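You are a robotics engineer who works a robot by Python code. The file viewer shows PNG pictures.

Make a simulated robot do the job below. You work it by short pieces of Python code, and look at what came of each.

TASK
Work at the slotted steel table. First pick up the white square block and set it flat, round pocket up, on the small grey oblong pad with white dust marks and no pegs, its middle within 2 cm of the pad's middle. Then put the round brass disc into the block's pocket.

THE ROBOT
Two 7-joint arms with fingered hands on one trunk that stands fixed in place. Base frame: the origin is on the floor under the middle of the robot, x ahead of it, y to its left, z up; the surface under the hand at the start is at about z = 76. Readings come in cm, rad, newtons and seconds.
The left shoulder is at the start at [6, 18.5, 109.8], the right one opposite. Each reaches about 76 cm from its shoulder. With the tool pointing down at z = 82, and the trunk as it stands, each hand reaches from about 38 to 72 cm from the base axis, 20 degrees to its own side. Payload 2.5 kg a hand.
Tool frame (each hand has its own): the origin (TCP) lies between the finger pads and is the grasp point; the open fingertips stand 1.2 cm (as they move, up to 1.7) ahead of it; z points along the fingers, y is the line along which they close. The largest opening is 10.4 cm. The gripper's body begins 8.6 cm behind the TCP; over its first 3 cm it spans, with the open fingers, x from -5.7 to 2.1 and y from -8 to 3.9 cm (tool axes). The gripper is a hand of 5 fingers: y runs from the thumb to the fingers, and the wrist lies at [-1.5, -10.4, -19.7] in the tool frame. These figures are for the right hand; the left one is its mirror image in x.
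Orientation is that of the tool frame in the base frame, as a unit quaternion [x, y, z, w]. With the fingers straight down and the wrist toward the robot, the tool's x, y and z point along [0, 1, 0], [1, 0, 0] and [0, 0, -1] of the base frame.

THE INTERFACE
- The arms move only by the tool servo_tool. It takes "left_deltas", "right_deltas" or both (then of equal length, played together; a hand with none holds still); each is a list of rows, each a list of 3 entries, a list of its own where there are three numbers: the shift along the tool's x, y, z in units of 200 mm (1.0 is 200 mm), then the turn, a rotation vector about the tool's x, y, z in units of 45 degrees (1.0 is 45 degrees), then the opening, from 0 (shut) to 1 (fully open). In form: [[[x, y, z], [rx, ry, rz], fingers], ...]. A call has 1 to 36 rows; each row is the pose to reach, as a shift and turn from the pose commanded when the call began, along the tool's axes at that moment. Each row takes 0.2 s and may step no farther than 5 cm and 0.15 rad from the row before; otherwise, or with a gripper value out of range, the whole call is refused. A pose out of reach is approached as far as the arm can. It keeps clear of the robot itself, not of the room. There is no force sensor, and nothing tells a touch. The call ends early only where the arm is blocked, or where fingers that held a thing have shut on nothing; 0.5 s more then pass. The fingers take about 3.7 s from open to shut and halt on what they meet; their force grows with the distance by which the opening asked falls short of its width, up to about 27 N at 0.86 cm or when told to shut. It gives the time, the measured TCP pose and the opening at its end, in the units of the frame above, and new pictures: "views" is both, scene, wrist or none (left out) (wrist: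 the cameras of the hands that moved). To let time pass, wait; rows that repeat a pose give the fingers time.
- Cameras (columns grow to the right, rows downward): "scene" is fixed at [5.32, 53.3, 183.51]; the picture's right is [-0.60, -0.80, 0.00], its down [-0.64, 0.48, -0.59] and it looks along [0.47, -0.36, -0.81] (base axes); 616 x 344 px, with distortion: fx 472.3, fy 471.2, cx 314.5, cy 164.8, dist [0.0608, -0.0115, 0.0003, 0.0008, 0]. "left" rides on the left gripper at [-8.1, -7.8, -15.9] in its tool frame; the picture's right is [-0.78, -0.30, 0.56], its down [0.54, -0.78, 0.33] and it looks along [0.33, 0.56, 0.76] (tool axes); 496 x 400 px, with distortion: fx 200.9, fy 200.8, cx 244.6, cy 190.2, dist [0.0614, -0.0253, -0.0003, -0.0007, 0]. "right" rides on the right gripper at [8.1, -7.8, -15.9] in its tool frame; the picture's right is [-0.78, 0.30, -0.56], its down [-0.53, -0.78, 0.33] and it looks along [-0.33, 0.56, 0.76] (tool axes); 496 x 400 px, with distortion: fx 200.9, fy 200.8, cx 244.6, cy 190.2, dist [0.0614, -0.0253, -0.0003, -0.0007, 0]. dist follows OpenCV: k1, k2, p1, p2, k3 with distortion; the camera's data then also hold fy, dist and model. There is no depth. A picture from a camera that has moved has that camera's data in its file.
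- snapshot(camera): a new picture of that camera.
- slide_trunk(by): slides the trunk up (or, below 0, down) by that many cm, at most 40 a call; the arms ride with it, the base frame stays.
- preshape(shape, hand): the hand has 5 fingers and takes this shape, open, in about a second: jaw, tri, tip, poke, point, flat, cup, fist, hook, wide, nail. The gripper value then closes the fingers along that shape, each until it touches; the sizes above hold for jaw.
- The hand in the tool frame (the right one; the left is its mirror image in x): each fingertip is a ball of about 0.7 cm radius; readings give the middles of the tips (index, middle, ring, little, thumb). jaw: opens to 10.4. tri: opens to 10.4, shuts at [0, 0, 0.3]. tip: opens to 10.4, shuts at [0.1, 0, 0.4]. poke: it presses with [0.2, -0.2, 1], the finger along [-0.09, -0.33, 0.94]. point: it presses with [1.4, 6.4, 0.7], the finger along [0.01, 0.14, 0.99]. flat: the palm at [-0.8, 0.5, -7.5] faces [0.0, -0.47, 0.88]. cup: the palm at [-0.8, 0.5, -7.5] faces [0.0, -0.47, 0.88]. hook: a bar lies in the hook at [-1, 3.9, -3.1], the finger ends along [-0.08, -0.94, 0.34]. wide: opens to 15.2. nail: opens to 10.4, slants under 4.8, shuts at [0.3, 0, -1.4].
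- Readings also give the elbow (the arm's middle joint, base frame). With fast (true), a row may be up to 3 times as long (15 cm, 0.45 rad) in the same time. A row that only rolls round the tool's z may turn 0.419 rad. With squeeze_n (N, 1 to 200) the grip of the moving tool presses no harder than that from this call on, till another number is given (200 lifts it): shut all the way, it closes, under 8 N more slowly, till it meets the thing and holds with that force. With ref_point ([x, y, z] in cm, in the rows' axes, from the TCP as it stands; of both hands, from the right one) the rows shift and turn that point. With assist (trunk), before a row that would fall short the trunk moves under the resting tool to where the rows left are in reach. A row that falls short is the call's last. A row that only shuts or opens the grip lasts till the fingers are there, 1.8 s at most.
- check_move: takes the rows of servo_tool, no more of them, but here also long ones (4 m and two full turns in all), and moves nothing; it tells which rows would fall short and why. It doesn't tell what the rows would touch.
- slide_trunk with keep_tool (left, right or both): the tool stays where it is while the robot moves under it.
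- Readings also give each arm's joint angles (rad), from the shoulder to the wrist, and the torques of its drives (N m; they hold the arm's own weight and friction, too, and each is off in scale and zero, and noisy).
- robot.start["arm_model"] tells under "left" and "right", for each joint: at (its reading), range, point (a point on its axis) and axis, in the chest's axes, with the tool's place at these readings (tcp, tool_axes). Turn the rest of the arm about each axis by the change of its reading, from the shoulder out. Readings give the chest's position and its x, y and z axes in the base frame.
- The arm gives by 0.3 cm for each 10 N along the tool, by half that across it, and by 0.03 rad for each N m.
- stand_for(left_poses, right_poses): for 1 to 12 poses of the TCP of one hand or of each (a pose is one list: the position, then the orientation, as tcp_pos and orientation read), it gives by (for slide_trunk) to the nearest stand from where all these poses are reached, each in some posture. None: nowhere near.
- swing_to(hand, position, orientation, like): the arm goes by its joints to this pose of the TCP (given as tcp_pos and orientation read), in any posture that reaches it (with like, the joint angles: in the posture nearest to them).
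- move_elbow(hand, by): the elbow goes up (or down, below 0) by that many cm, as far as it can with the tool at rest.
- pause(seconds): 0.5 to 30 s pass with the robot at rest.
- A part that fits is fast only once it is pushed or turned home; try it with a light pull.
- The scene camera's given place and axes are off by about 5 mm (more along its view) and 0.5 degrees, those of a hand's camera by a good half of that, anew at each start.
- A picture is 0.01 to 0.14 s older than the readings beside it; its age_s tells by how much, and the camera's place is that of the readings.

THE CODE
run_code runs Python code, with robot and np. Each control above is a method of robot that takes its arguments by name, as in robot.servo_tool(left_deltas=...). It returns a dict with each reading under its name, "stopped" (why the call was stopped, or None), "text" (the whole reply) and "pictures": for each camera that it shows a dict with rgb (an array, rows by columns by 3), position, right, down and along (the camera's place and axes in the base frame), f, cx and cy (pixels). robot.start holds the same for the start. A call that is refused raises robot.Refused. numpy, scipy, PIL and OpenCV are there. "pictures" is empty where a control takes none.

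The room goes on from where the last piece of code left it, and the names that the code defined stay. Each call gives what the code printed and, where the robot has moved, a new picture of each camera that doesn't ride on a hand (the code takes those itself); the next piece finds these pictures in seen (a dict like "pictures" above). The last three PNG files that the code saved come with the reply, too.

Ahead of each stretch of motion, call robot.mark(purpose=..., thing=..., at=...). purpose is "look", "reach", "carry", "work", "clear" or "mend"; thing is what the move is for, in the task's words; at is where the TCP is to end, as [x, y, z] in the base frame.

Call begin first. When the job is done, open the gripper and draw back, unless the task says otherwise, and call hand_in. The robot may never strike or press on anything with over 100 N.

Request:
begin()

```text
The code runs in /workdir/runs/start0.
time: 0.0
left_tcp_pos: [40.54, 34.22, 108.72]
left_orientation: [0.707, 0.707, -0.001, -0.001]
left_grip_width: 10.35
left_shape: jaw
left_fingertips: [[-0.6, 5.78, 0.24], [1.14, 5.89, 0.42], [2.79, 5.98, 0.07], [4.36, 5.68, -1.87], [-0.04, -5.88, 0.24]]
left_joint angles: [1.171, 1.189, -0.272, 1.854, 1.316, -1.925, 0.387]
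left_joint torques: [8.17, 2.9, 3.26, 0.26, -0.28, 0.62, 0.0]
left_elbow: [16.52, 43.33, 107.5]
right_tcp_pos: [52.09, -9.98, 99.03]
right_orientation: [0.707, 0.707, 0.0, 0.0]
right_grip_width: 10.36
right_shape: jaw
right_fingertips: [[0.58, 5.77, 0.33], [-1.07, 5.9, 0.42], [-2.77, 5.94, -0.08], [-4.34, 5.75, -1.89], [0.06, -5.9, 0.18]]
right_joint angles: [1.504, 0.6, -1.154, 1.726, -2.138, 1.623, -2.155]
right_joint torques: [11.77, -0.04, 4.08, -0.14, -0.6, -0.47, 0.19]
right_elbow: [29.4, -32.23, 109.21]
trunk travel left (down, up): [-49.3, 44.7]
chest position: [0.01, 0.04, 109.92]
chest axes: [[1.0, -0.0002, 0.0], [0.0002, 1.0, 0.0], [0.0, 0.0, 1.0]]
at 0 s; pictures: scene
```

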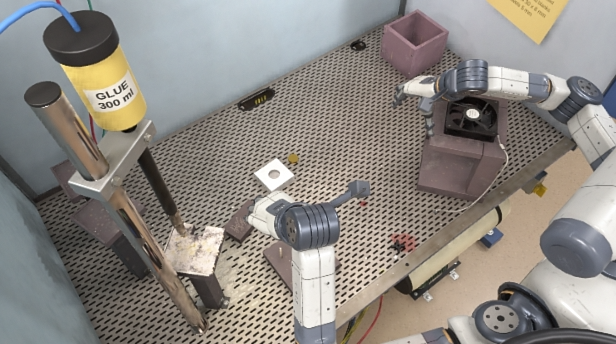

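```python
from PIL import Image
import cv2
print(robot.start.keys())
P={}
for c in ['scene','left','right']:
    r=robot.snapshot(camera=c)
    p=r['pictures'][c]; P[c]=p
    print(c,{k:v for k,v in p.items() if k!='rgb'})
    im=Image.fromarray(p['rgb']); im=im.resize((im.width*(3 if c=='scene' else 2),im.height*(3 if c=='scene' else 2)),Image.LANCZOS); im.save(c+'.png')
print(robot.start['arm_model'])
```

```text
dict_keys(['stopped', 'text', 'time', 'left_tcp_pos', 'left_orientation', 'left_grip_width', 'left_shape', 'left_fingertips', 'left_joint angles', 'left_joint torques', 'left_elbow', 'right_tcp_pos', 'right_orientation', 'right_grip_width', 'right_shape', 'right_fingertips', 'right_joint angles', 'right_joint torques', 'right_elbow', 'trunk travel left (down, up)', 'chest position', 'chest axes', 'pictures', 'arm_model'])
scene {'position': array([  5.32,  53.3 , 183.51]), 'right': array([-0.6002, -0.7998,  0.    ]), 'down': array([-0.6439,  0.4832, -0.5933]), 'along': array([ 0.4745, -0.3561, -0.805 ]), 'f': 472.3, 'cx': 314.5, 'cy': 164.8, 'fy': 471.2, 'dist': array([ 0.0608, -0.0115,  0.0003,  0.0008,  0.    ]), 'model': 'radial', 'age_s': 0.09}
left {'position': array([ 32.79,  26.1 , 124.64]), 'right': array([-0.2969, -0.7755, -0.5572]), 'down': array([-0.7767,  0.5356, -0.3317]), 'along': array([ 0.5556,  0.3343, -0.7613]), 'f': 200.9, 'cx': 244.6, 'cy': 190.2, 'fy': 200.8, 'dist': array([ 0.0614, -0.0253, -0.0003, -0.0007,  0.    ]), 'model': 'radial', 'age_s': 0.021}
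right {'position': array([ 44.35,  -1.95, 115.15]), 'right': array([ 0.2955, -0.7766,  0.5563]), 'down': array([-0.7774, -0.5339, -0.3325]), 'along': array([ 0.5553, -0.3342, -0.7616]), 'f': 200.9, 'cx': 244.6, 'cy': 190.2, 'fy': 200.8, 'dist': array([ 0.0614, -0.0253, -0.0003, -0.0007,  0.    ]), 'model': 'radial', 'age_s': 0.025}
{'left': {'at': [1.17042, 1.1877, -0.27192, 1.85337, 1.31633, -1.92457, 0.38816], 'range': [[-1.15192, 2.96706], [-0.40143, 2.56563], [-2.56563, 2.56563], [0.03491, 2.51327], [-2.86234, 2.86234], [-2.00713, 2.00713], [-3.00197, 3.00197]], 'point': [[6.0, 12.62, 0.0], [6.0, 18.5, 0.0], [8.79, 26.01, -1.18], [16.5, 43.34, -2.35], [21.54, 42.11, 4.46], [30.11, 35.84, 18.59], [33.42, 35.84, 14.19]], 'axis': [[0.0, -1.0, 0.0], [0.3898, 0.0, 0.9209], [-0.3442, -0.9275, 0.1457], [0.7181, -0.36, -0.5956], [-0.485, 0.3551, -0.7992], [-0.3024, -0.9256, -0.2277], [-0.6018, 0.0001, 0.7987]], 'slides': [False, False, False, False, False, False, False], 'tcp': [40.55, 34.33, -1.14], 'tool_axes': [[0.0001, 1.0, -0.0001], [1.0, -0.0001, 0.0], [0.0, -0.0001, -1.0]]}, 'right': {'at': [1.50465, 0.60057, -1.15366, 1.72648, -2.13838, 1.62385, -2.15566], 'range': [[-1.15192, 2.96706], [-0.40143, 2.56563], [-2.56563, 2.56563], [0.03491, 2.51327], [-2.86234, 2.86234], [-2.00713, 2.00713], [-3.00197, 3.00197]], 'point': [[6.0, -12.62, 0.0], [6.0, -18.5, 0.0], [12.67, -23.08, -0.44], [29.31, -32.25, -0.73], [34.5, -26.2, 2.39], [41.72, -11.48, 9.0], [45.03, -11.48, 4.61]], 'axis': [[0.0, -1.0, 0.0], [-0.0661, 0.0, -0.9978], [0.8232, -0.5651, -0.0545], [-0.168, -0.3343, 0.9274], [0.4081, 0.8328, 0.3741], [-0.6663, 0.5518, -0.5015], [0.6015, 0.0003, -0.7988]], 'slides': [False, False, False, False, False, False, False], 'tcp': [52.15, -9.97, -10.73], 'tool_axes': [[-0.0004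, 1.0, 0.0001], [1.0, 0.0004, -0.0004], [-0.0004, 0.0001, -1.0]]}}
at 0 s; pictures: scene.png, left.png, right.png
```

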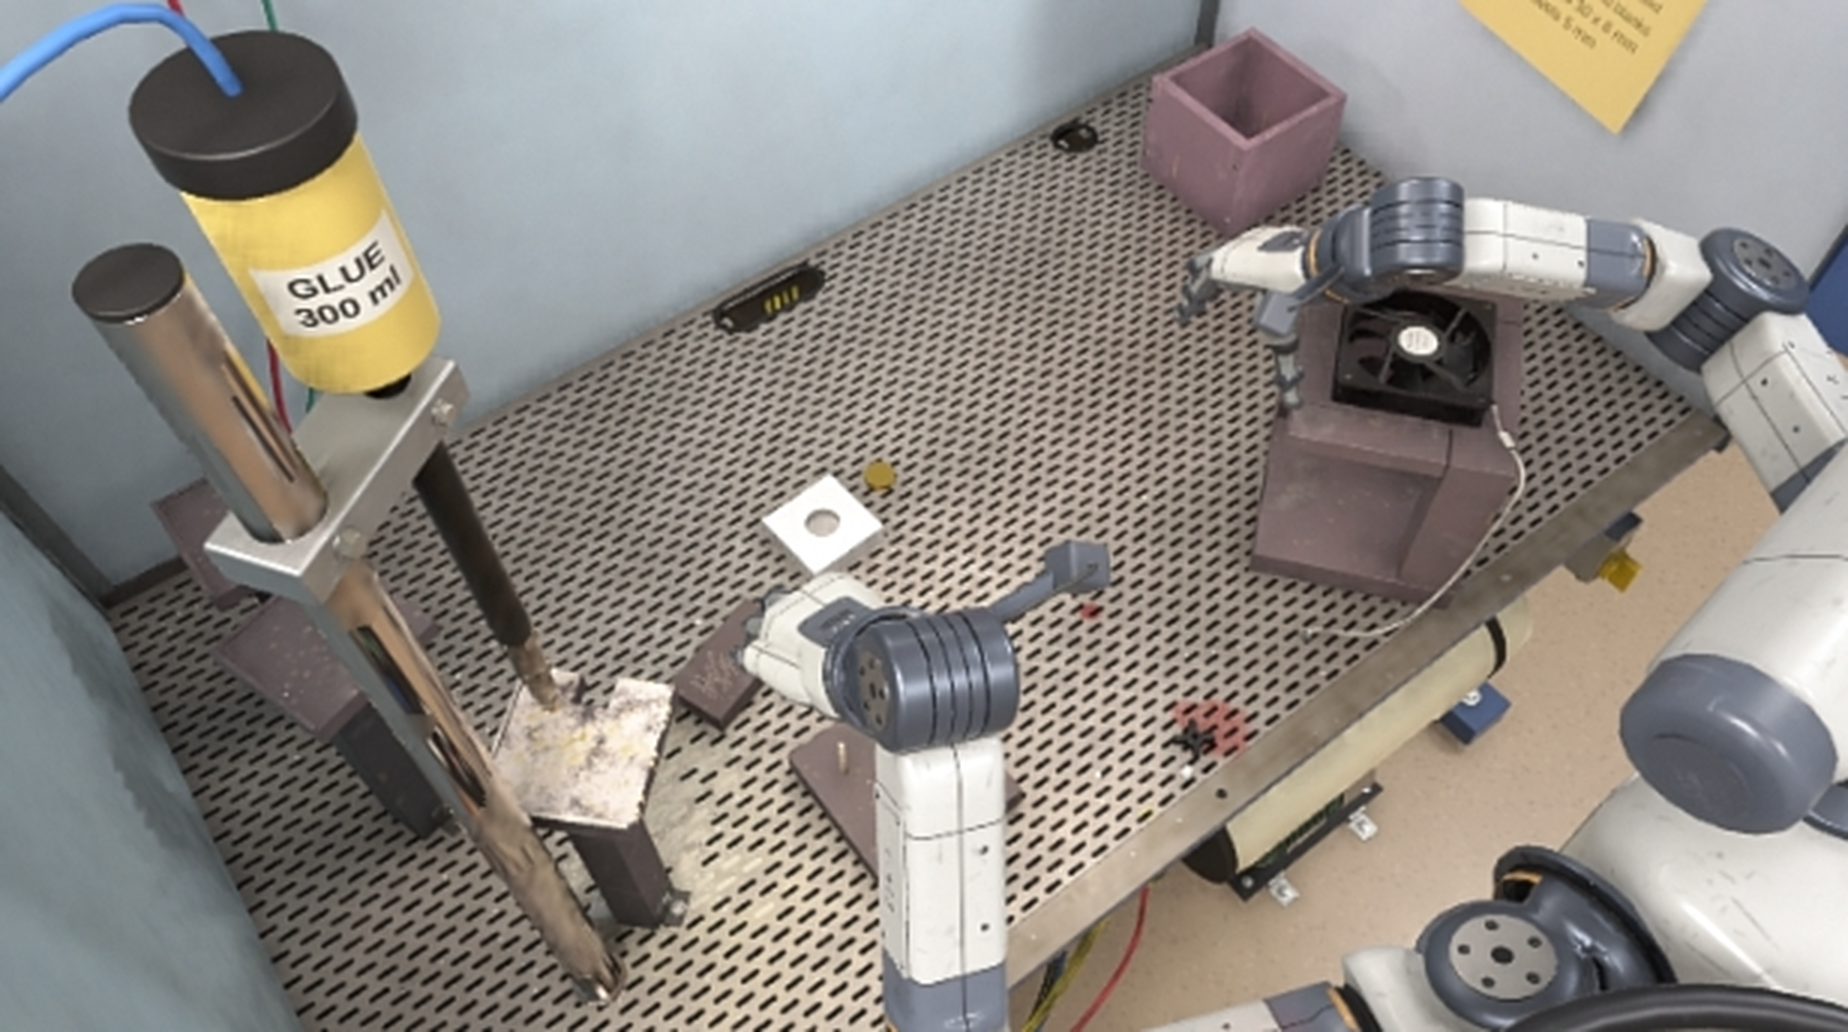

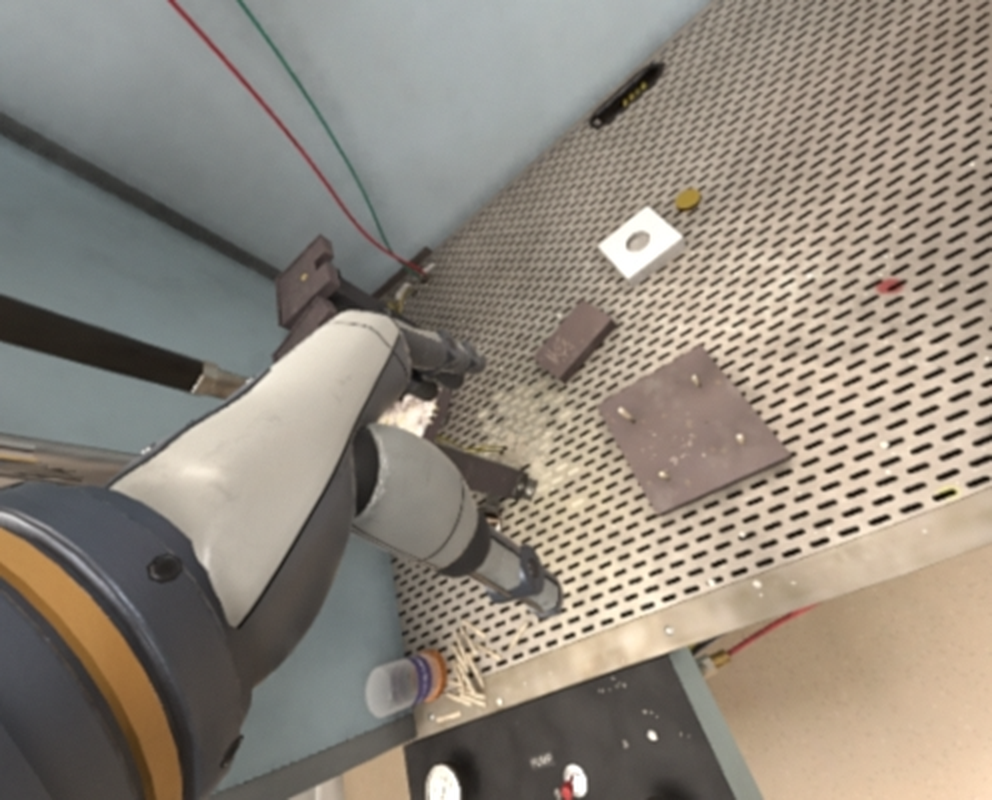

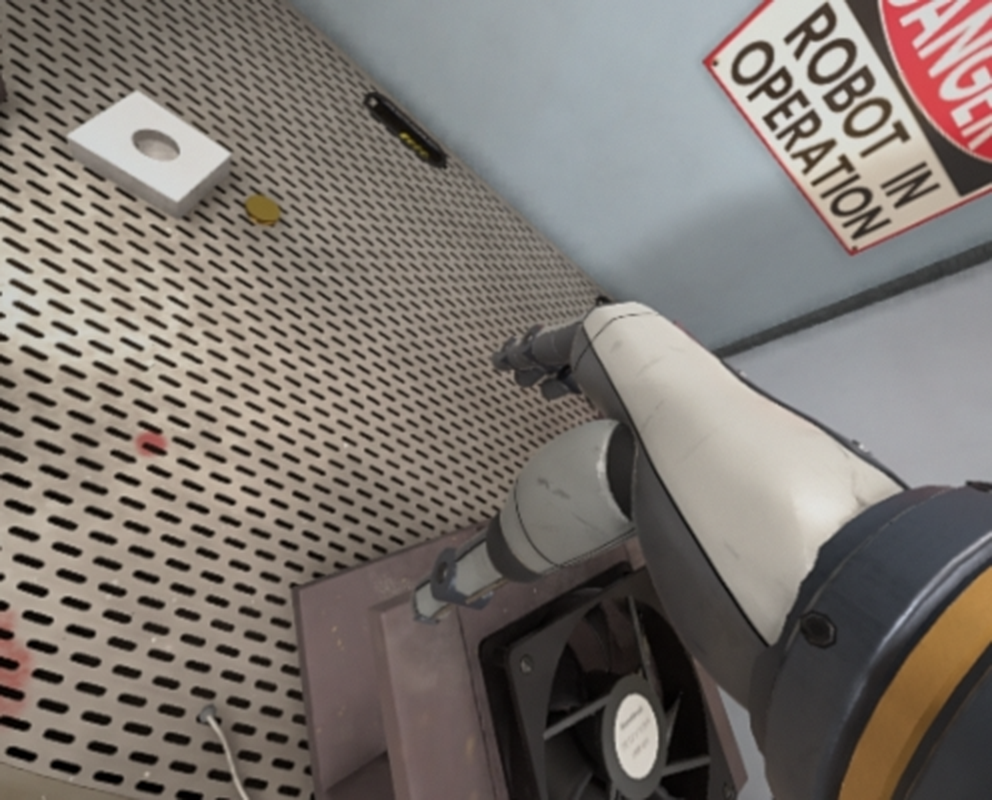

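```python
from PIL import ImageDraw
def ray(p,uv):
    K=np.array([[p['f'],0,p['cx']],[0,p['fy'],p['cy']],[0,0,1]])
    n=cv2.undistortPoints(np.array([[uv]],float),K,np.array(p['dist']))[0,0]
    d=n[0]*p['right']+n[1]*p['down']+p['along']
    return np.array(p['position']),d/np.linalg.norm(d)
def onz(p,uv,z):
    o,d=ray(p,uv); return o+d*(z-o[2])/d[2]
def proj(p,X):
    X=np.atleast_2d(np.array(X,float))-p['position']
    c=np.stack([X@p['right'],X@p['down'],X@p['along']],1)
    K=np.array([[p['f'],0,p['cx']],[0,p['fy'],p['cy']],[0,0,1]])
    return cv2.projectPoints(c,np.zeros(3),np.zeros(3),K,np.array(p['dist']))[0][:,0]
def tri(obs):
    A=np.zeros((3,3));b=np.zeros(3);rs=[]
    for p,uv in obs:
        o,d=ray(p,uv);M=np.eye(3)-np.outer(d,d);A+=M;b+=M@o;rs.append((o,M))
    X=np.linalg.solve(A,b)
    return X,[round(float(np.linalg.norm(M@(X-o))),2) for o,M in rs]
def crop(p,box,s,name,pts=None,step=10):
    x0,y0,x1,y1=box
    im=Image.fromarray(p['rgb']).crop(box).resize(((x1-x0)*s,(y1-y0)*s),Image.BICUBIC)
    d=ImageDraw.Draw(im)
    for x in range((x0//step+1)*step,x1,step):
        X=(x-x0+.5)*s; d.line([X,0,X,8],fill=(0,255,0)); d.text((X+2,8),str(x),fill=(0,255,0))
    for y in range((y0//step+1)*step,y1,step):
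        Y=(y-y0+.5)*s; d.line([0,Y,8,Y],fill=(0,255,0)); d.text((10,Y-5),str(y),fill=(0,255,0))
    if pts is not None:
        for u,v in pts:
            X=(u-x0+.5)*s;Y=(v-y0+.5)*s
            d.ellipse([X-2,Y-2,X+2,Y+2],fill=(255,0,0))
    im.save(name)
crop(P['scene'],(210,140,320,255),9,'a.png')
crop(P['left'],(255,85,365,200),9,'b.png')
crop(P['right'],(20,30,150,125),8,'c.png')
```

```text
at 0 s; pictures: a.png, b.png, c.png
```

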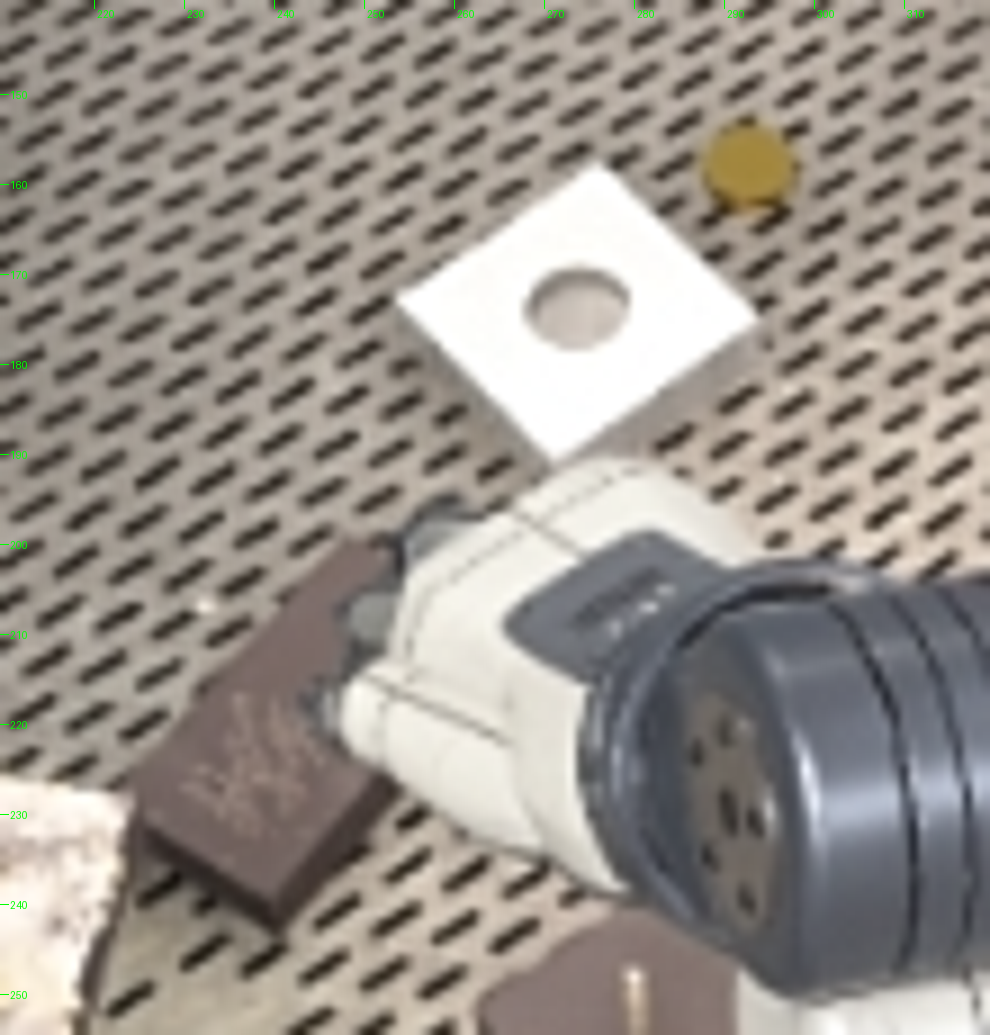

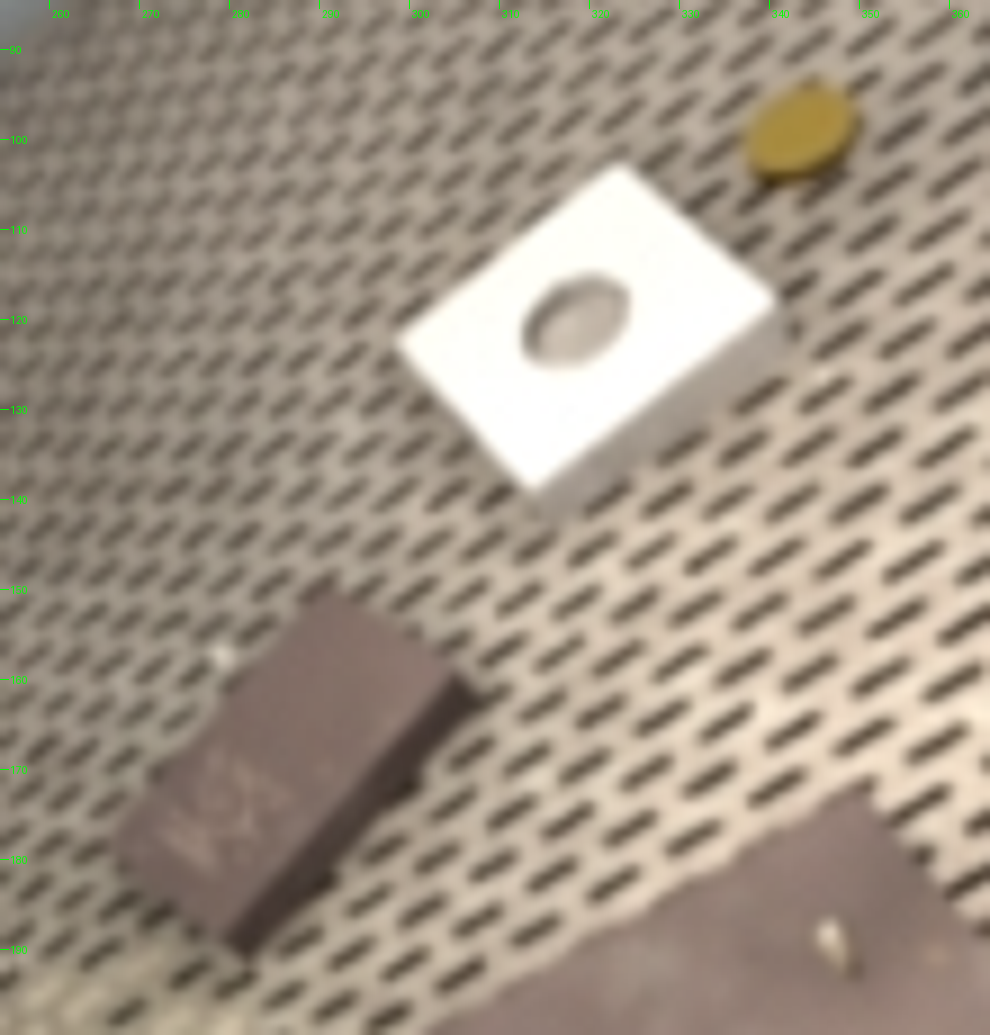

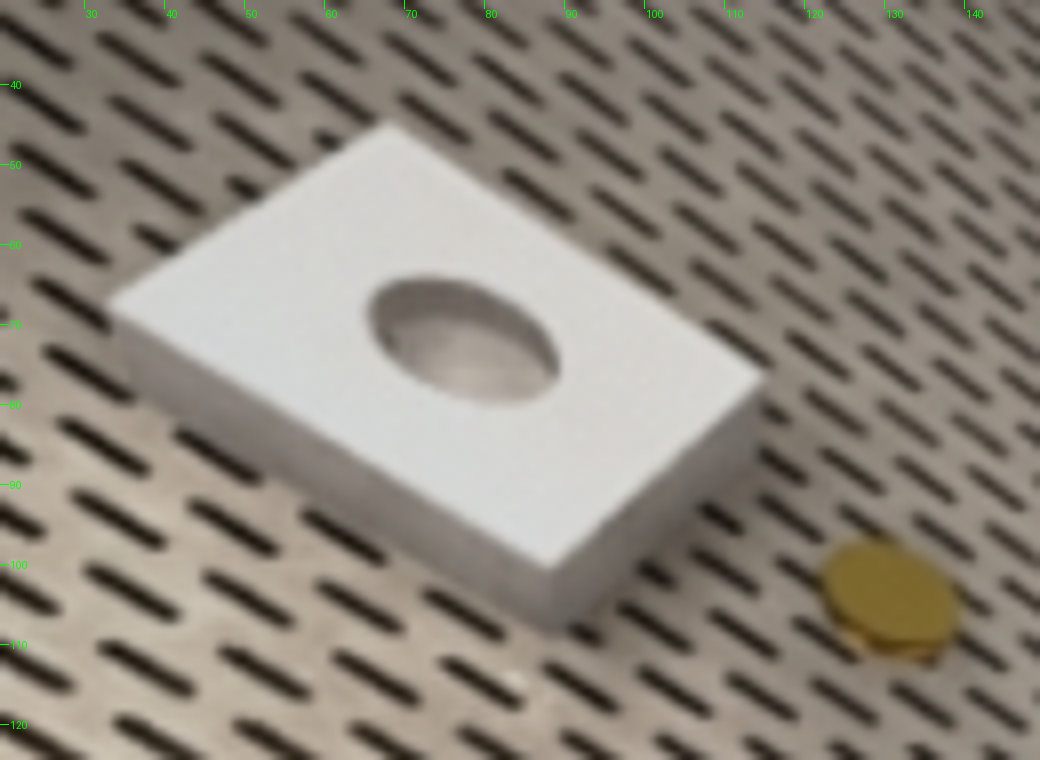

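```python
def cp(box,s,X,Y): return (box[0]+X/s-.5,box[1]+Y/s-.5)
S=lambda X,Y:(P['scene'],cp((210,140),9,X,Y))
L=lambda X,Y:(P['left'],cp((255,85),9,X,Y))
Rr=lambda X,Y:(P['right'],cp((20,30),8,X,Y))
np.set_printoptions(precision=2,suppress=True)
pts={'far-right':[S(598,160),L(620,161),Rr(768,375)],
'near-right':[S(762,319),L(779,299),Rr(550,570)],
'near-left':[S(553,464),L(533,492),Rr(106,302)],
'far-left':[S(393,299),L(396,342),Rr(388,119)],
'pocket':[S(577,308),L(576,320),Rr(463,340)],
'disc':[S(749,163),L(802,130),Rr(891,593)],
'bot nr':[L(795,335),Rr(556,634)],
'pad nl':[S(272,903),L(224,930)],
'pad fl':[S(122,800),L(108,845)],
'pad fr':[S(348,535),L(332,582)],
'peg':[S(633,972),L(829,928)],
}
T={}
for k,v in pts.items():
    T[k],e=tri(v);print(k,T[k],e)
    if len(v)==3: print('   LR',tri(v[1:]), 'SR',tri([v[0],v[2]]))
c=[T[k] for k in ['far-right','near-right','near-left','far-left']]
for i in range(4): d=c[(i+1)%4]-c[i];print(np.linalg.norm(d),np.degrees(np.arctan2(d[1],d[0])))
for z in (77,77.5,78,78.5):
    q=[onz(*L(*a),z) for a in [(224,930),(108,845),(332,582),(458,672)]]
    print(z,q,np.mean(q,0))
print(onz(*L(245,957),76),onz(*L(483,700),76))
crop(P['scene'],(50,150,350,344),4,'a.png',step=20)
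crop(P['left'],(120,100,420,330),4,'b.png',step=20)
crop(P['scene'],(470,0,590,50),9,'c.png',step=20)
```

```text
far-right [74.69 14.99 79.89] [0.54, 0.64, 0.11]
   LR (array([75.53, 15.37, 78.83]), [0.12, 0.12]) SR (array([74.38, 14.65, 80.45]), [0.07, 0.07])
near-right [66.95 14.48 79.94] [0.57, 0.68, 0.14]
   LR (array([67.75, 14.89, 78.78]), [0.02, 0.02]) SR (array([66.62, 14.09, 80.52]), [0.03, 0.03])
near-left [66.47 22.17 79.85] [0.46, 0.59, 0.21]
   LR (array([67.18, 22.69, 78.85]), [0.08, 0.08]) SR (array([66.32, 21.79, 80.2 ]), [0.09, 0.09])
far-left [74.16 22.71 79.91] [0.44, 0.57, 0.18]
   LR (array([75.01, 23.21, 78.92]), [0.07, 0.07]) SR (array([73.98, 22.34, 80.22]), [0.02, 0.02])
pocket [70.49 18.58 80.  ] [0.47, 0.58, 0.14]
   LR (array([71.25, 19.02, 79.01]), [0.02, 0.02]) SR (array([70.26, 18.22, 80.4 ]), [0.02, 0.02])
disc [72.84 10.78 78.29] [0.6, 0.68, 0.08]
   LR (array([73.71, 11.1 , 77.09]), [0.08, 0.08]) SR (array([72.42, 10.46, 79.03]), [0.09, 0.09])
bot nr [67.72 14.77 76.91] [0.05, 0.05]
pad nl [58.48 35.9  81.57] [0.19, 0.19]
pad fl [62.98 37.66 82.14] [0.05, 0.05]
pad fr [66.43 28.39 81.98] [0.2, 0.2]
peg [63.8 21.9 50.1] [1.0, 1.0]
7.76088409524357 -176.2123390672573
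7.707891699261908 93.55953001349955
7.710069275412374 3.968271645990134
7.731727015245201 -86.06282664037207
77 [array([61.44, 36.92, 77.  ]), array([66.56, 39.06, 77.  ]), array([70.11, 28.75, 77.  ]), array([64.56, 27.12, 77.  ])] [65.67 32.96 77.  ]
77.5 [array([61.14, 36.81, 77.5 ]), array([66.21, 38.93, 77.5 ]), array([69.71, 28.72, 77.5 ]), array([64.23, 27.11, 77.5 ])] [65.32 32.89 77.5 ]
78 [array([60.84, 36.69, 78.  ]), array([65.85, 38.79, 78.  ]), array([69.32, 28.69, 78.  ]), array([63.9, 27.1, 78. ])] [64.98 32.82 78.  ]
78.5 [array([60.54, 36.58, 78.5 ]), array([65.5 , 38.65, 78.5 ]), array([68.93, 28.67, 78.5 ]), array([63.56, 27.09, 78.5 ])] [64.63 32.75 78.5 ]
[60.81 36.95 76.  ] [63.89 27.   76.  ]
at 0 s; pictures: a.png, b.png, c.png
```

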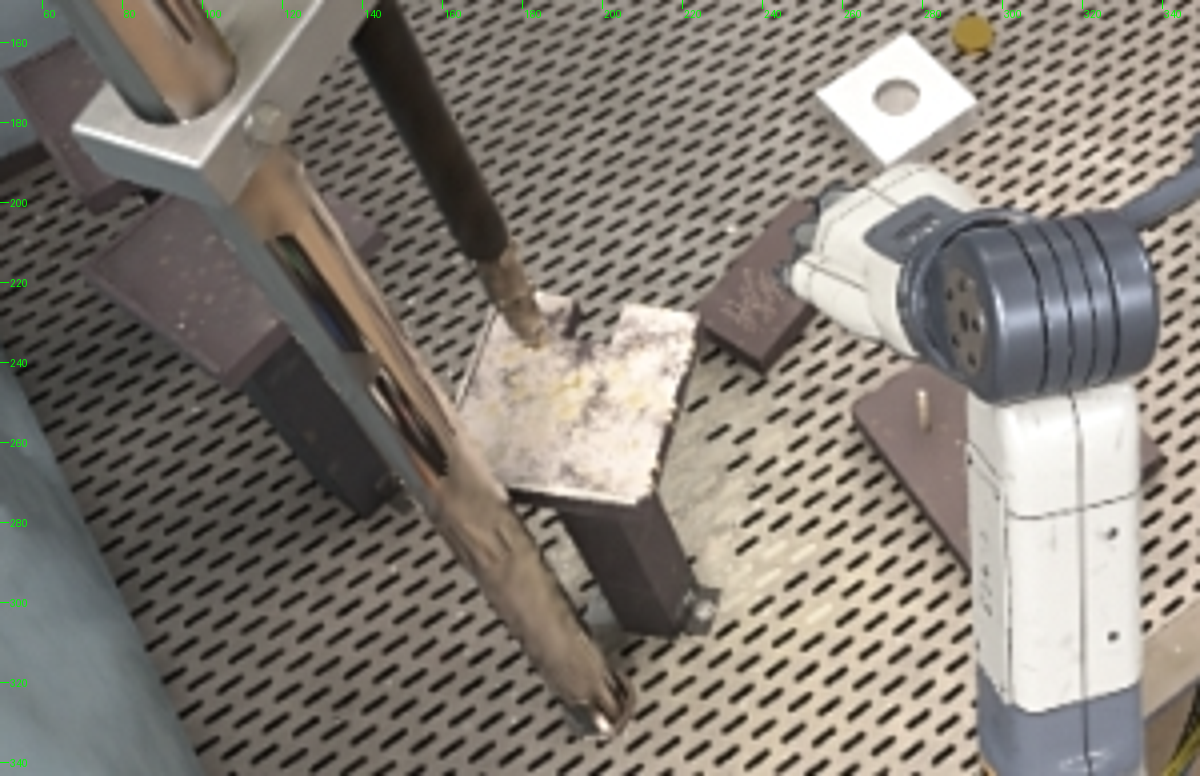

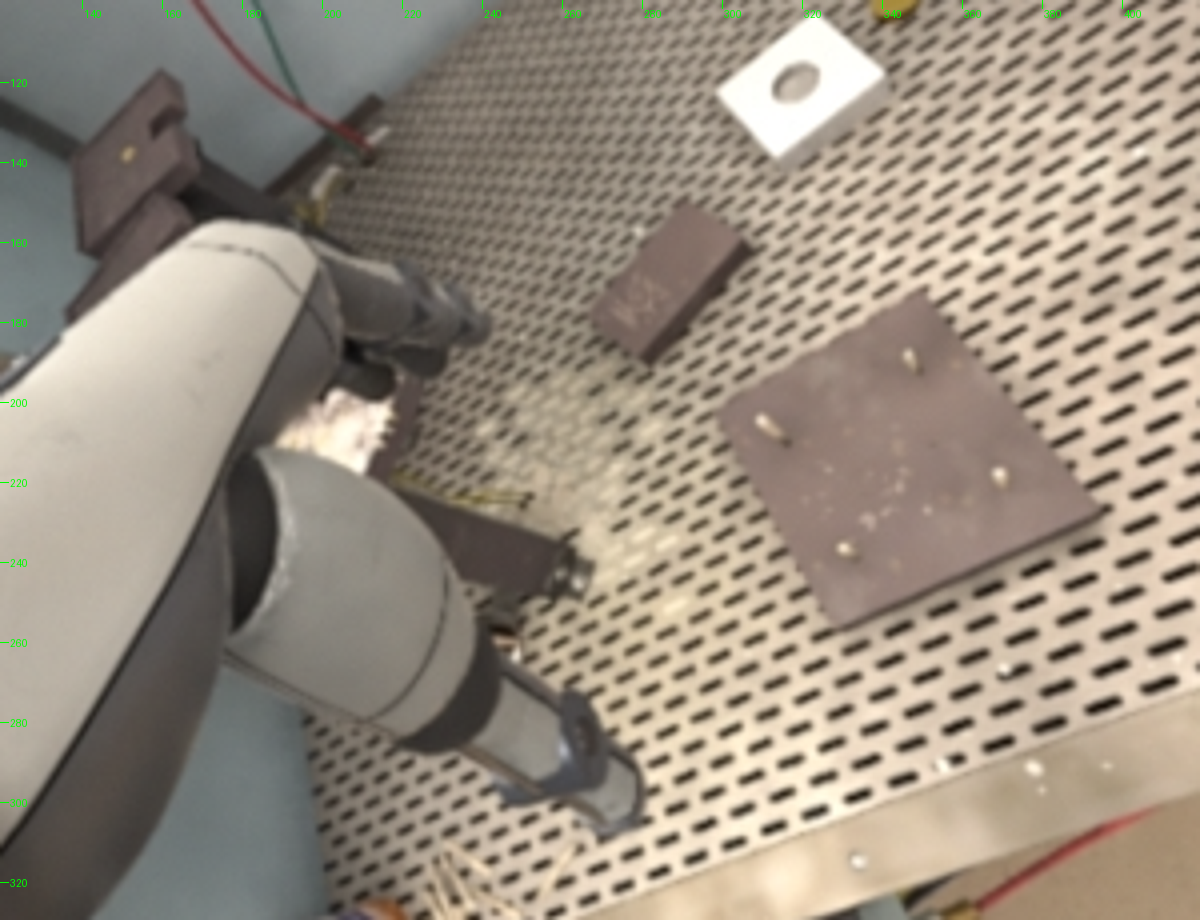

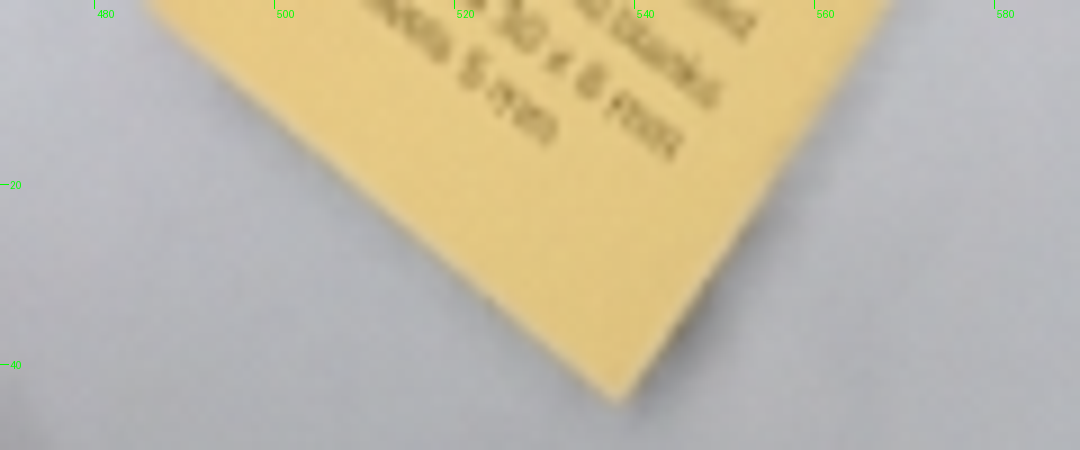

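```python
from scipy.spatial.transform import Rotation as Rot, Slerp
R0=np.array([[0,1,0],[1,0,0],[0,0,-1.]]).T
def ori(yaw=0,pitch=0,roll=0):
    # pitch>0: fingers lean forward (about tool x); roll>0: little-finger side (+x) down
    return Rot.from_euler('z',yaw,degrees=True).as_matrix()@R0@Rot.from_euler('x',-pitch,degrees=True).as_matrix()@Rot.from_euler('y',-roll,degrees=True).as_matrix()
print(ori(0,10,0),ori(0,0,10))
def pose(p,R): return list(map(float,p))+list(map(float,Rot.from_matrix(R).as_quat()))
for p,a in [((71.3,19,77.6),(4,0,0)),((71.3,19,77.6),(4,5,0)),((71.3,19,77.6),(4,8,0)),((71.3,19,77.6),(4,12,0)),((70.5,19,77.6),(4,5,0)),((69,19,77.6),(4,0,0)),((68,19,77.6),(4,0,0)),((74,11,77),(43,0,33)),((74,11,77),(45,0,37)),((74,11,77),(47,0,42)),((74,11,77),(-55,0,-42)),((74,11,77),(-58,0,-48)),((65,33,79.5),(18,5,0))]:
    try:
        r=robot.stand_for(left_poses=[pose(p,ori(*a))]); 
        w=np.array(p)+ori(*a)@np.array([1.51,-10.44,-19.73])
        print(p,a,w,round(np.hypot(w[0]-6,w[1]-18.5),2),r['text'])
    except Exception as e: print(p,a,e)
S3=lambda X,Y:(P['scene'],(X/3-.5,Y/3-.5))
L2=lambda X,Y:(P['left'],(X/2-.5,Y/2-.5))
R2=lambda X,Y:(P['right'],(X/2-.5,Y/2-.5))
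print('fan hub',tri([S3(1416,342),R2(632,735)]))
print('fan corner',tri([S3(1340,375),R2(512,650)]))
print('box corner',tri([S3(1255,550),R2(297,586)]))
print('red',tri([S3(1088,610),R2(151,443),L2(889,286)]),tri([R2(151,443),L2(889,286)]))
for n,uv in dict(pedbase=(650,915),pole=(597,990),edge1=(1010,940),edge2=(1700,415),ped2=(430,830),wall=(700,300)).items(): print(n,onz(*S3(*uv),76.5))
for uv in [(600,405),(700,345),(792,455),(660,514)]: print('plate',onz(*L2(*uv),77.3))
for z in (88,92,96): print(z,[onz(*S3(*uv),z) for uv in [(672,685),(632,825),(525,675),(545,700)]])
```

```text
[[ 0.    0.98  0.17]
 [ 1.    0.    0.  ]
 [ 0.    0.17 -0.98]] [[ 0.    1.    0.  ]
 [ 0.98  0.   -0.17]
 [-0.17  0.   -0.98]]
(71.3, 19, 77.6) (4, 0, 0) [60.78 19.78 97.33] 54.8 by: None
(71.3, 19, 77.6) (4, 5, 0) [59.1  19.66 96.35] 53.12 by: None
(71.3, 19, 77.6) (4, 8, 0) [58.14 19.59 95.69] 52.15 by: None
(71.3, 19, 77.6) (4, 12, 0) [56.92 19.51 94.73] 50.93 by: None
(70.5, 19, 77.6) (4, 5, 0) [58.3  19.66 96.35] 52.32 by: None
(69, 19, 77.6) (4, 0, 0) [58.48 19.78 97.33] 52.5 by: None
(68, 19, 77.6) (4, 0, 0) [57.48 19.78 97.33] 51.5 by: None
(74, 11, 77) (43, 0, 33) [58.17 12.67 92.72] 52.5 by: None
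(74, 11, 77) (45, 0, 37) [57.37 12.87 91.85] 51.68 by: None
(74, 11, 77) (47, 0, 42) [56.4  13.13 90.65] 50.69 by: None
(74, 11, 77) (-55, 0, -42) [58.12 12.62 92.67] 52.45 by: None
(74, 11, 77) (-58, 0, -48) [56.89 12.62 91.32] 51.23 by: None
(65, 33, 79.5) (18, 5, 0) [53.01 30.69 98.25] 48.56 by: -10.0
fan hub (array([ 44.44, -22.77,  98.93]), [0.54, 0.54])
fan corner (array([ 45.28, -14.21, 100.18]), [0.66, 0.66])
box corner (array([44.72, -8.83, 82.41]), [0.59, 0.59])
red (array([50.23,  4.67, 77.49]), [0.74, 0.03, 0.76]) (array([50.53,  4.9 , 76.17]), [0.09, 0.09])
pedbase [50.02 47.99 76.5 ]
pole [47.45 53.89 76.5 ]
edge1 [31.92 27.19 76.5 ]
edge2 [ 32.56 -57.97  76.5 ]
ped2 [66.54 58.37 76.5 ]
wall [104.05  11.13  76.5 ]
plate [54.59 33.95 77.3 ]
plate [54.73 20.85 77.3 ]
plate [40.46 20.78 77.3 ]
plate [40.48 34.07 77.3 ]
88 [array([59.76, 38.39, 88.  ]), array([51.68, 46.35, 88.  ]), array([67.24, 46.85, 88.  ]), array([64.4 , 46.63, 88.  ])]
92 [array([57.48, 39.02, 92.  ]), array([49.73, 46.64, 92.  ]), array([64.65, 47.12, 92.  ]), array([61.92, 46.91, 92.  ])]
96 [array([55.2 , 39.64, 96.  ]), array([47.79, 46.93, 96.  ]), array([62.06, 47.39, 96.  ]), array([59.45, 47.19, 96.  ])]
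at 0 s; pictures: scene
```

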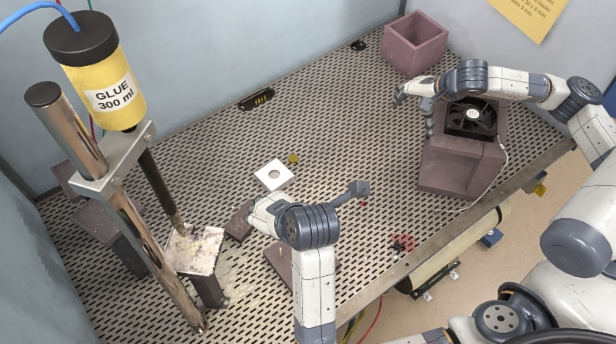

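```python
def wr(p,R): return np.array(p)+R@np.array([1.51,-10.44,-19.73])
for p,a in [((x,19,z),(4,0,0)) for z in (77.6,90) for x in (65,66,67,68,69)]+[((71.3,19,77.6),(4,t,0)) for t in (14,16,18,20,25,30)]+[((74,11,77),(-6,t,0)) for t in (20,25,30,35,40)]:
    r=robot.stand_for(left_poses=[pose(p,ori(*a))]); 
    w=wr(p,ori(*a))
    print(p,a,w,round(np.hypot(w[0]-6,w[1]-18.5),2),r['text'])
cur_p=np.array(robot.start['left_tcp_pos']);cur_R=Rot.from_quat(robot.start['left_orientation']).as_matrix()
def row(p,R,g,p0=None,Rc=None):
    p0=cur_p if p0 is None else p0; Rc=cur_R if Rc is None else Rc
    return [list(map(float,Rc.T@(np.array(p)-p0)/20)),list(map(float,Rot.from_matrix(Rc.T@R).as_rotvec()/(np.pi/4))),float(g)]
for x in (66,67,68,68.5,69,69.5,70):
    r=robot.check_move(left_deltas=[row((60,19,95),ori(4,0,0),1),row((x,19,90),ori(4,0,0),1)])
    print(x,r['text'])
print(r.keys())
```

```text
(65, 19, 77.6) (4, 0, 0) [54.48 19.78 97.33] 48.5 by: -10.0
(66, 19, 77.6) (4, 0, 0) [55.48 19.78 97.33] 49.5 by: -10.0
(67, 19, 77.6) (4, 0, 0) [56.48 19.78 97.33] 50.5 by: None
(68, 19, 77.6) (4, 0, 0) [57.48 19.78 97.33] 51.5 by: None
(69, 19, 77.6) (4, 0, 0) [58.48 19.78 97.33] 52.5 by: None
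(65, 19, 90) (4, 0, 0) [ 54.48  19.78 109.73] 48.5 by: 0.0
(66, 19, 90) (4, 0, 0) [ 55.48  19.78 109.73] 49.5 by: 0.0
(67, 19, 90) (4, 0, 0) [ 56.48  19.78 109.73] 50.5 by: 0.0
(68, 19, 90) (4, 0, 0) [ 57.48  19.78 109.73] 51.5 by: None
(69, 19, 90) (4, 0, 0) [ 58.48  19.78 109.73] 52.5 by: None
(71.3, 19, 77.6) (4, 14, 0) [56.33 19.47 94.22] 50.34 by: None
(71.3, 19, 77.6) (4, 16, 0) [55.76 19.43 93.69] 49.77 by: -10.0
(71.3, 19, 77.6) (4, 18, 0) [55.21 19.39 93.14] 49.22 by: -10.0
(71.3, 19, 77.6) (4, 20, 0) [54.68 19.35 92.57] 48.68 by: -20.0
(71.3, 19, 77.6) (4, 25, 0) [53.44 19.26 91.07] 47.44 by: -20.0
(71.3, 19, 77.6) (4, 30, 0) [52.33 19.19 89.47] 46.34 by: -20.0
(74, 11, 77) (-6, 20, 0) [57.69 14.23 91.97] 51.87 by: None
(74, 11, 77) (-6, 25, 0) [56.46 14.36 90.47] 50.62 by: None
(74, 11, 77) (-6, 30, 0) [55.36 14.48 88.87] 49.52 by: -20.0
(74, 11, 77) (-6, 35, 0) [54.4  14.58 87.17] 48.56 by: -20.0
(74, 11, 77) (-6, 40, 0) [53.59 14.66 85.4 ] 47.75 by: -20.0
66 every row is in reach
left fingertips at the last pose, as now bent (base frame): [[71.9, 18.9, 89.8], [71.9, 20.6, 89.7], [71.9, 22.3, 90.1], [71.4, 23.8, 92.0], [60.2, 18.7, 89.8]]
67 every row is in reach
left fingertips at the last pose, as now bent (base frame): [[72.9, 18.9, 89.8], [72.9, 20.6, 89.7], [72.9, 22.3, 90.1], [72.4, 23.8, 92.0], [61.2, 18.7, 89.8]]
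68 every row is in reach
left fingertips at the last pose, as now bent (base frame): [[73.9, 18.9, 89.8], [73.9, 20.6, 89.7], [73.9, 22.3, 90.1], [73.4, 23.8, 92.0], [62.2, 18.7, 89.8]]
68.5 every row is in reach
left fingertips at the last pose, as now bent (base frame): [[74.4, 18.9, 89.8], [74.4, 20.6, 89.7], [74.4, 22.3, 90.1], [73.9, 23.8, 92.0], [62.7, 18.7, 89.8]]
69 every row is in reach
left fingertips at the last pose, as now bent (base frame): [[74.9, 18.9, 89.8], [74.9, 20.6, 89.7], [74.9, 22.3, 90.1], [74.4, 23.8, 92.0], [63.2, 18.7, 89.8]]
69.5 every row is in reach
left fingertips at the last pose, as now bent (base frame): [[75.4, 18.9, 89.8], [75.4, 20.6, 89.7], [75.4, 22.3, 90.1], [74.9, 23.8, 92.0], [63.7, 18.7, 89.8]]
70 left hand would fall short: row 2 (row 2: the arm is stretched; short by 0.5 cm and 0.0 rad; no clear posture reaches the last pose from here; it does with the tool turned by [0.017, -0.262, 0.0] rad about the base axes; with assist the robot looks for a place from which the rows are in reach)
left fingertips at the last pose, as now bent (base frame): [[75.9, 18.9, 89.8], [75.9, 20.6, 89.7], [75.9, 22.3, 90.1], [75.4, 23.8, 92.0], [64.2, 18.7, 89.8]]
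dict_keys(['stopped', 'text', 'left hand would fall short', 'left fingertips at the last pose, as now bent (base frame)', 'pictures'])
at 0 s; pictures: scene
```

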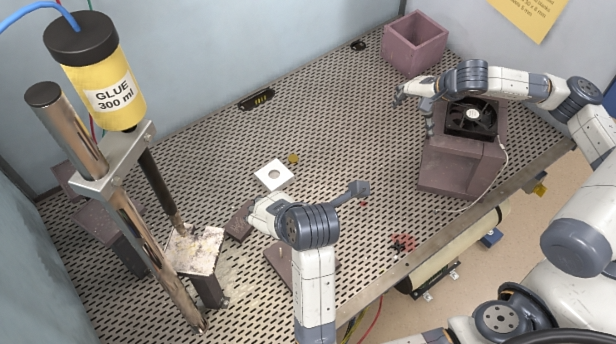

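```python
def rect(p,z,xr,yr,s):
    xs=np.arange(xr[1],xr[0],-1/s);ys=np.arange(yr[1],yr[0],-1/s)
    Y,X=np.meshgrid(ys,xs)
    uv=fproj(p,np.stack([X.ravel(),Y.ravel(),np.full(X.size,z)],1)).reshape(X.shape+(2,)).astype(np.float32)
    return cv2.remap(p['rgb'],uv[...,0],uv[...,1],cv2.INTER_CUBIC)
def fproj(p,X):
    X=np.atleast_2d(np.array(X,float))-p['position']
    z=X@p['along'];x=X@p['right']/z;y=X@p['down']/z
    k1,k2,p1,p2,k3=p['dist'];r2=x*x+y*y
    f=1+k1*r2+k2*r2*r2
    u=p['f']*(x*f+2*p1*x*y+p2*(r2+2*x*x))+p['cx'];v=p['fy']*(y*f+p1*(r2+2*y*y)+2*p2*x*y)+p['cy']
    bad=(z<=0)|(r2>3.2);u[bad]=-999;v[bad]=-999
    return np.stack([u,v],1)
def saverect(p,z,xr,yr,s,name,step=5,pts=None):
    im=Image.fromarray(rect(p,z,xr,yr,s));d=ImageDraw.Draw(im)
    for x in np.arange(np.ceil(xr[0]/step)*step,xr[1],step):
        Y=(xr[1]-x)*s;d.line([0,Y,10,Y],fill=(0,255,0));d.text((12,Y-5),'%g'%x,fill=(0,255,0))
    for y in np.arange(np.ceil(yr[0]/step)*step,yr[1],step):
        X=(yr[1]-y)*s;d.line([X,0,X,10],fill=(0,255,0));d.text((X+2,10),'%g'%y,fill=(0,255,0))
    if pts is not None:
        for q in pts:
            X=(yr[1]-q[1])*s;Y=(xr[1]-q[0])*s;d.ellipse([X-1,Y-1,X+1,Y+1],fill=(255,0,0))
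    im.save(name)
for c,n in zip(['scene','left','right'],'abc'): saverect(P[c],76.2,(30,90),(-15,55),15,n+'.png')
```

```text
at 0 s; pictures: a.png, b.png, c.png
```

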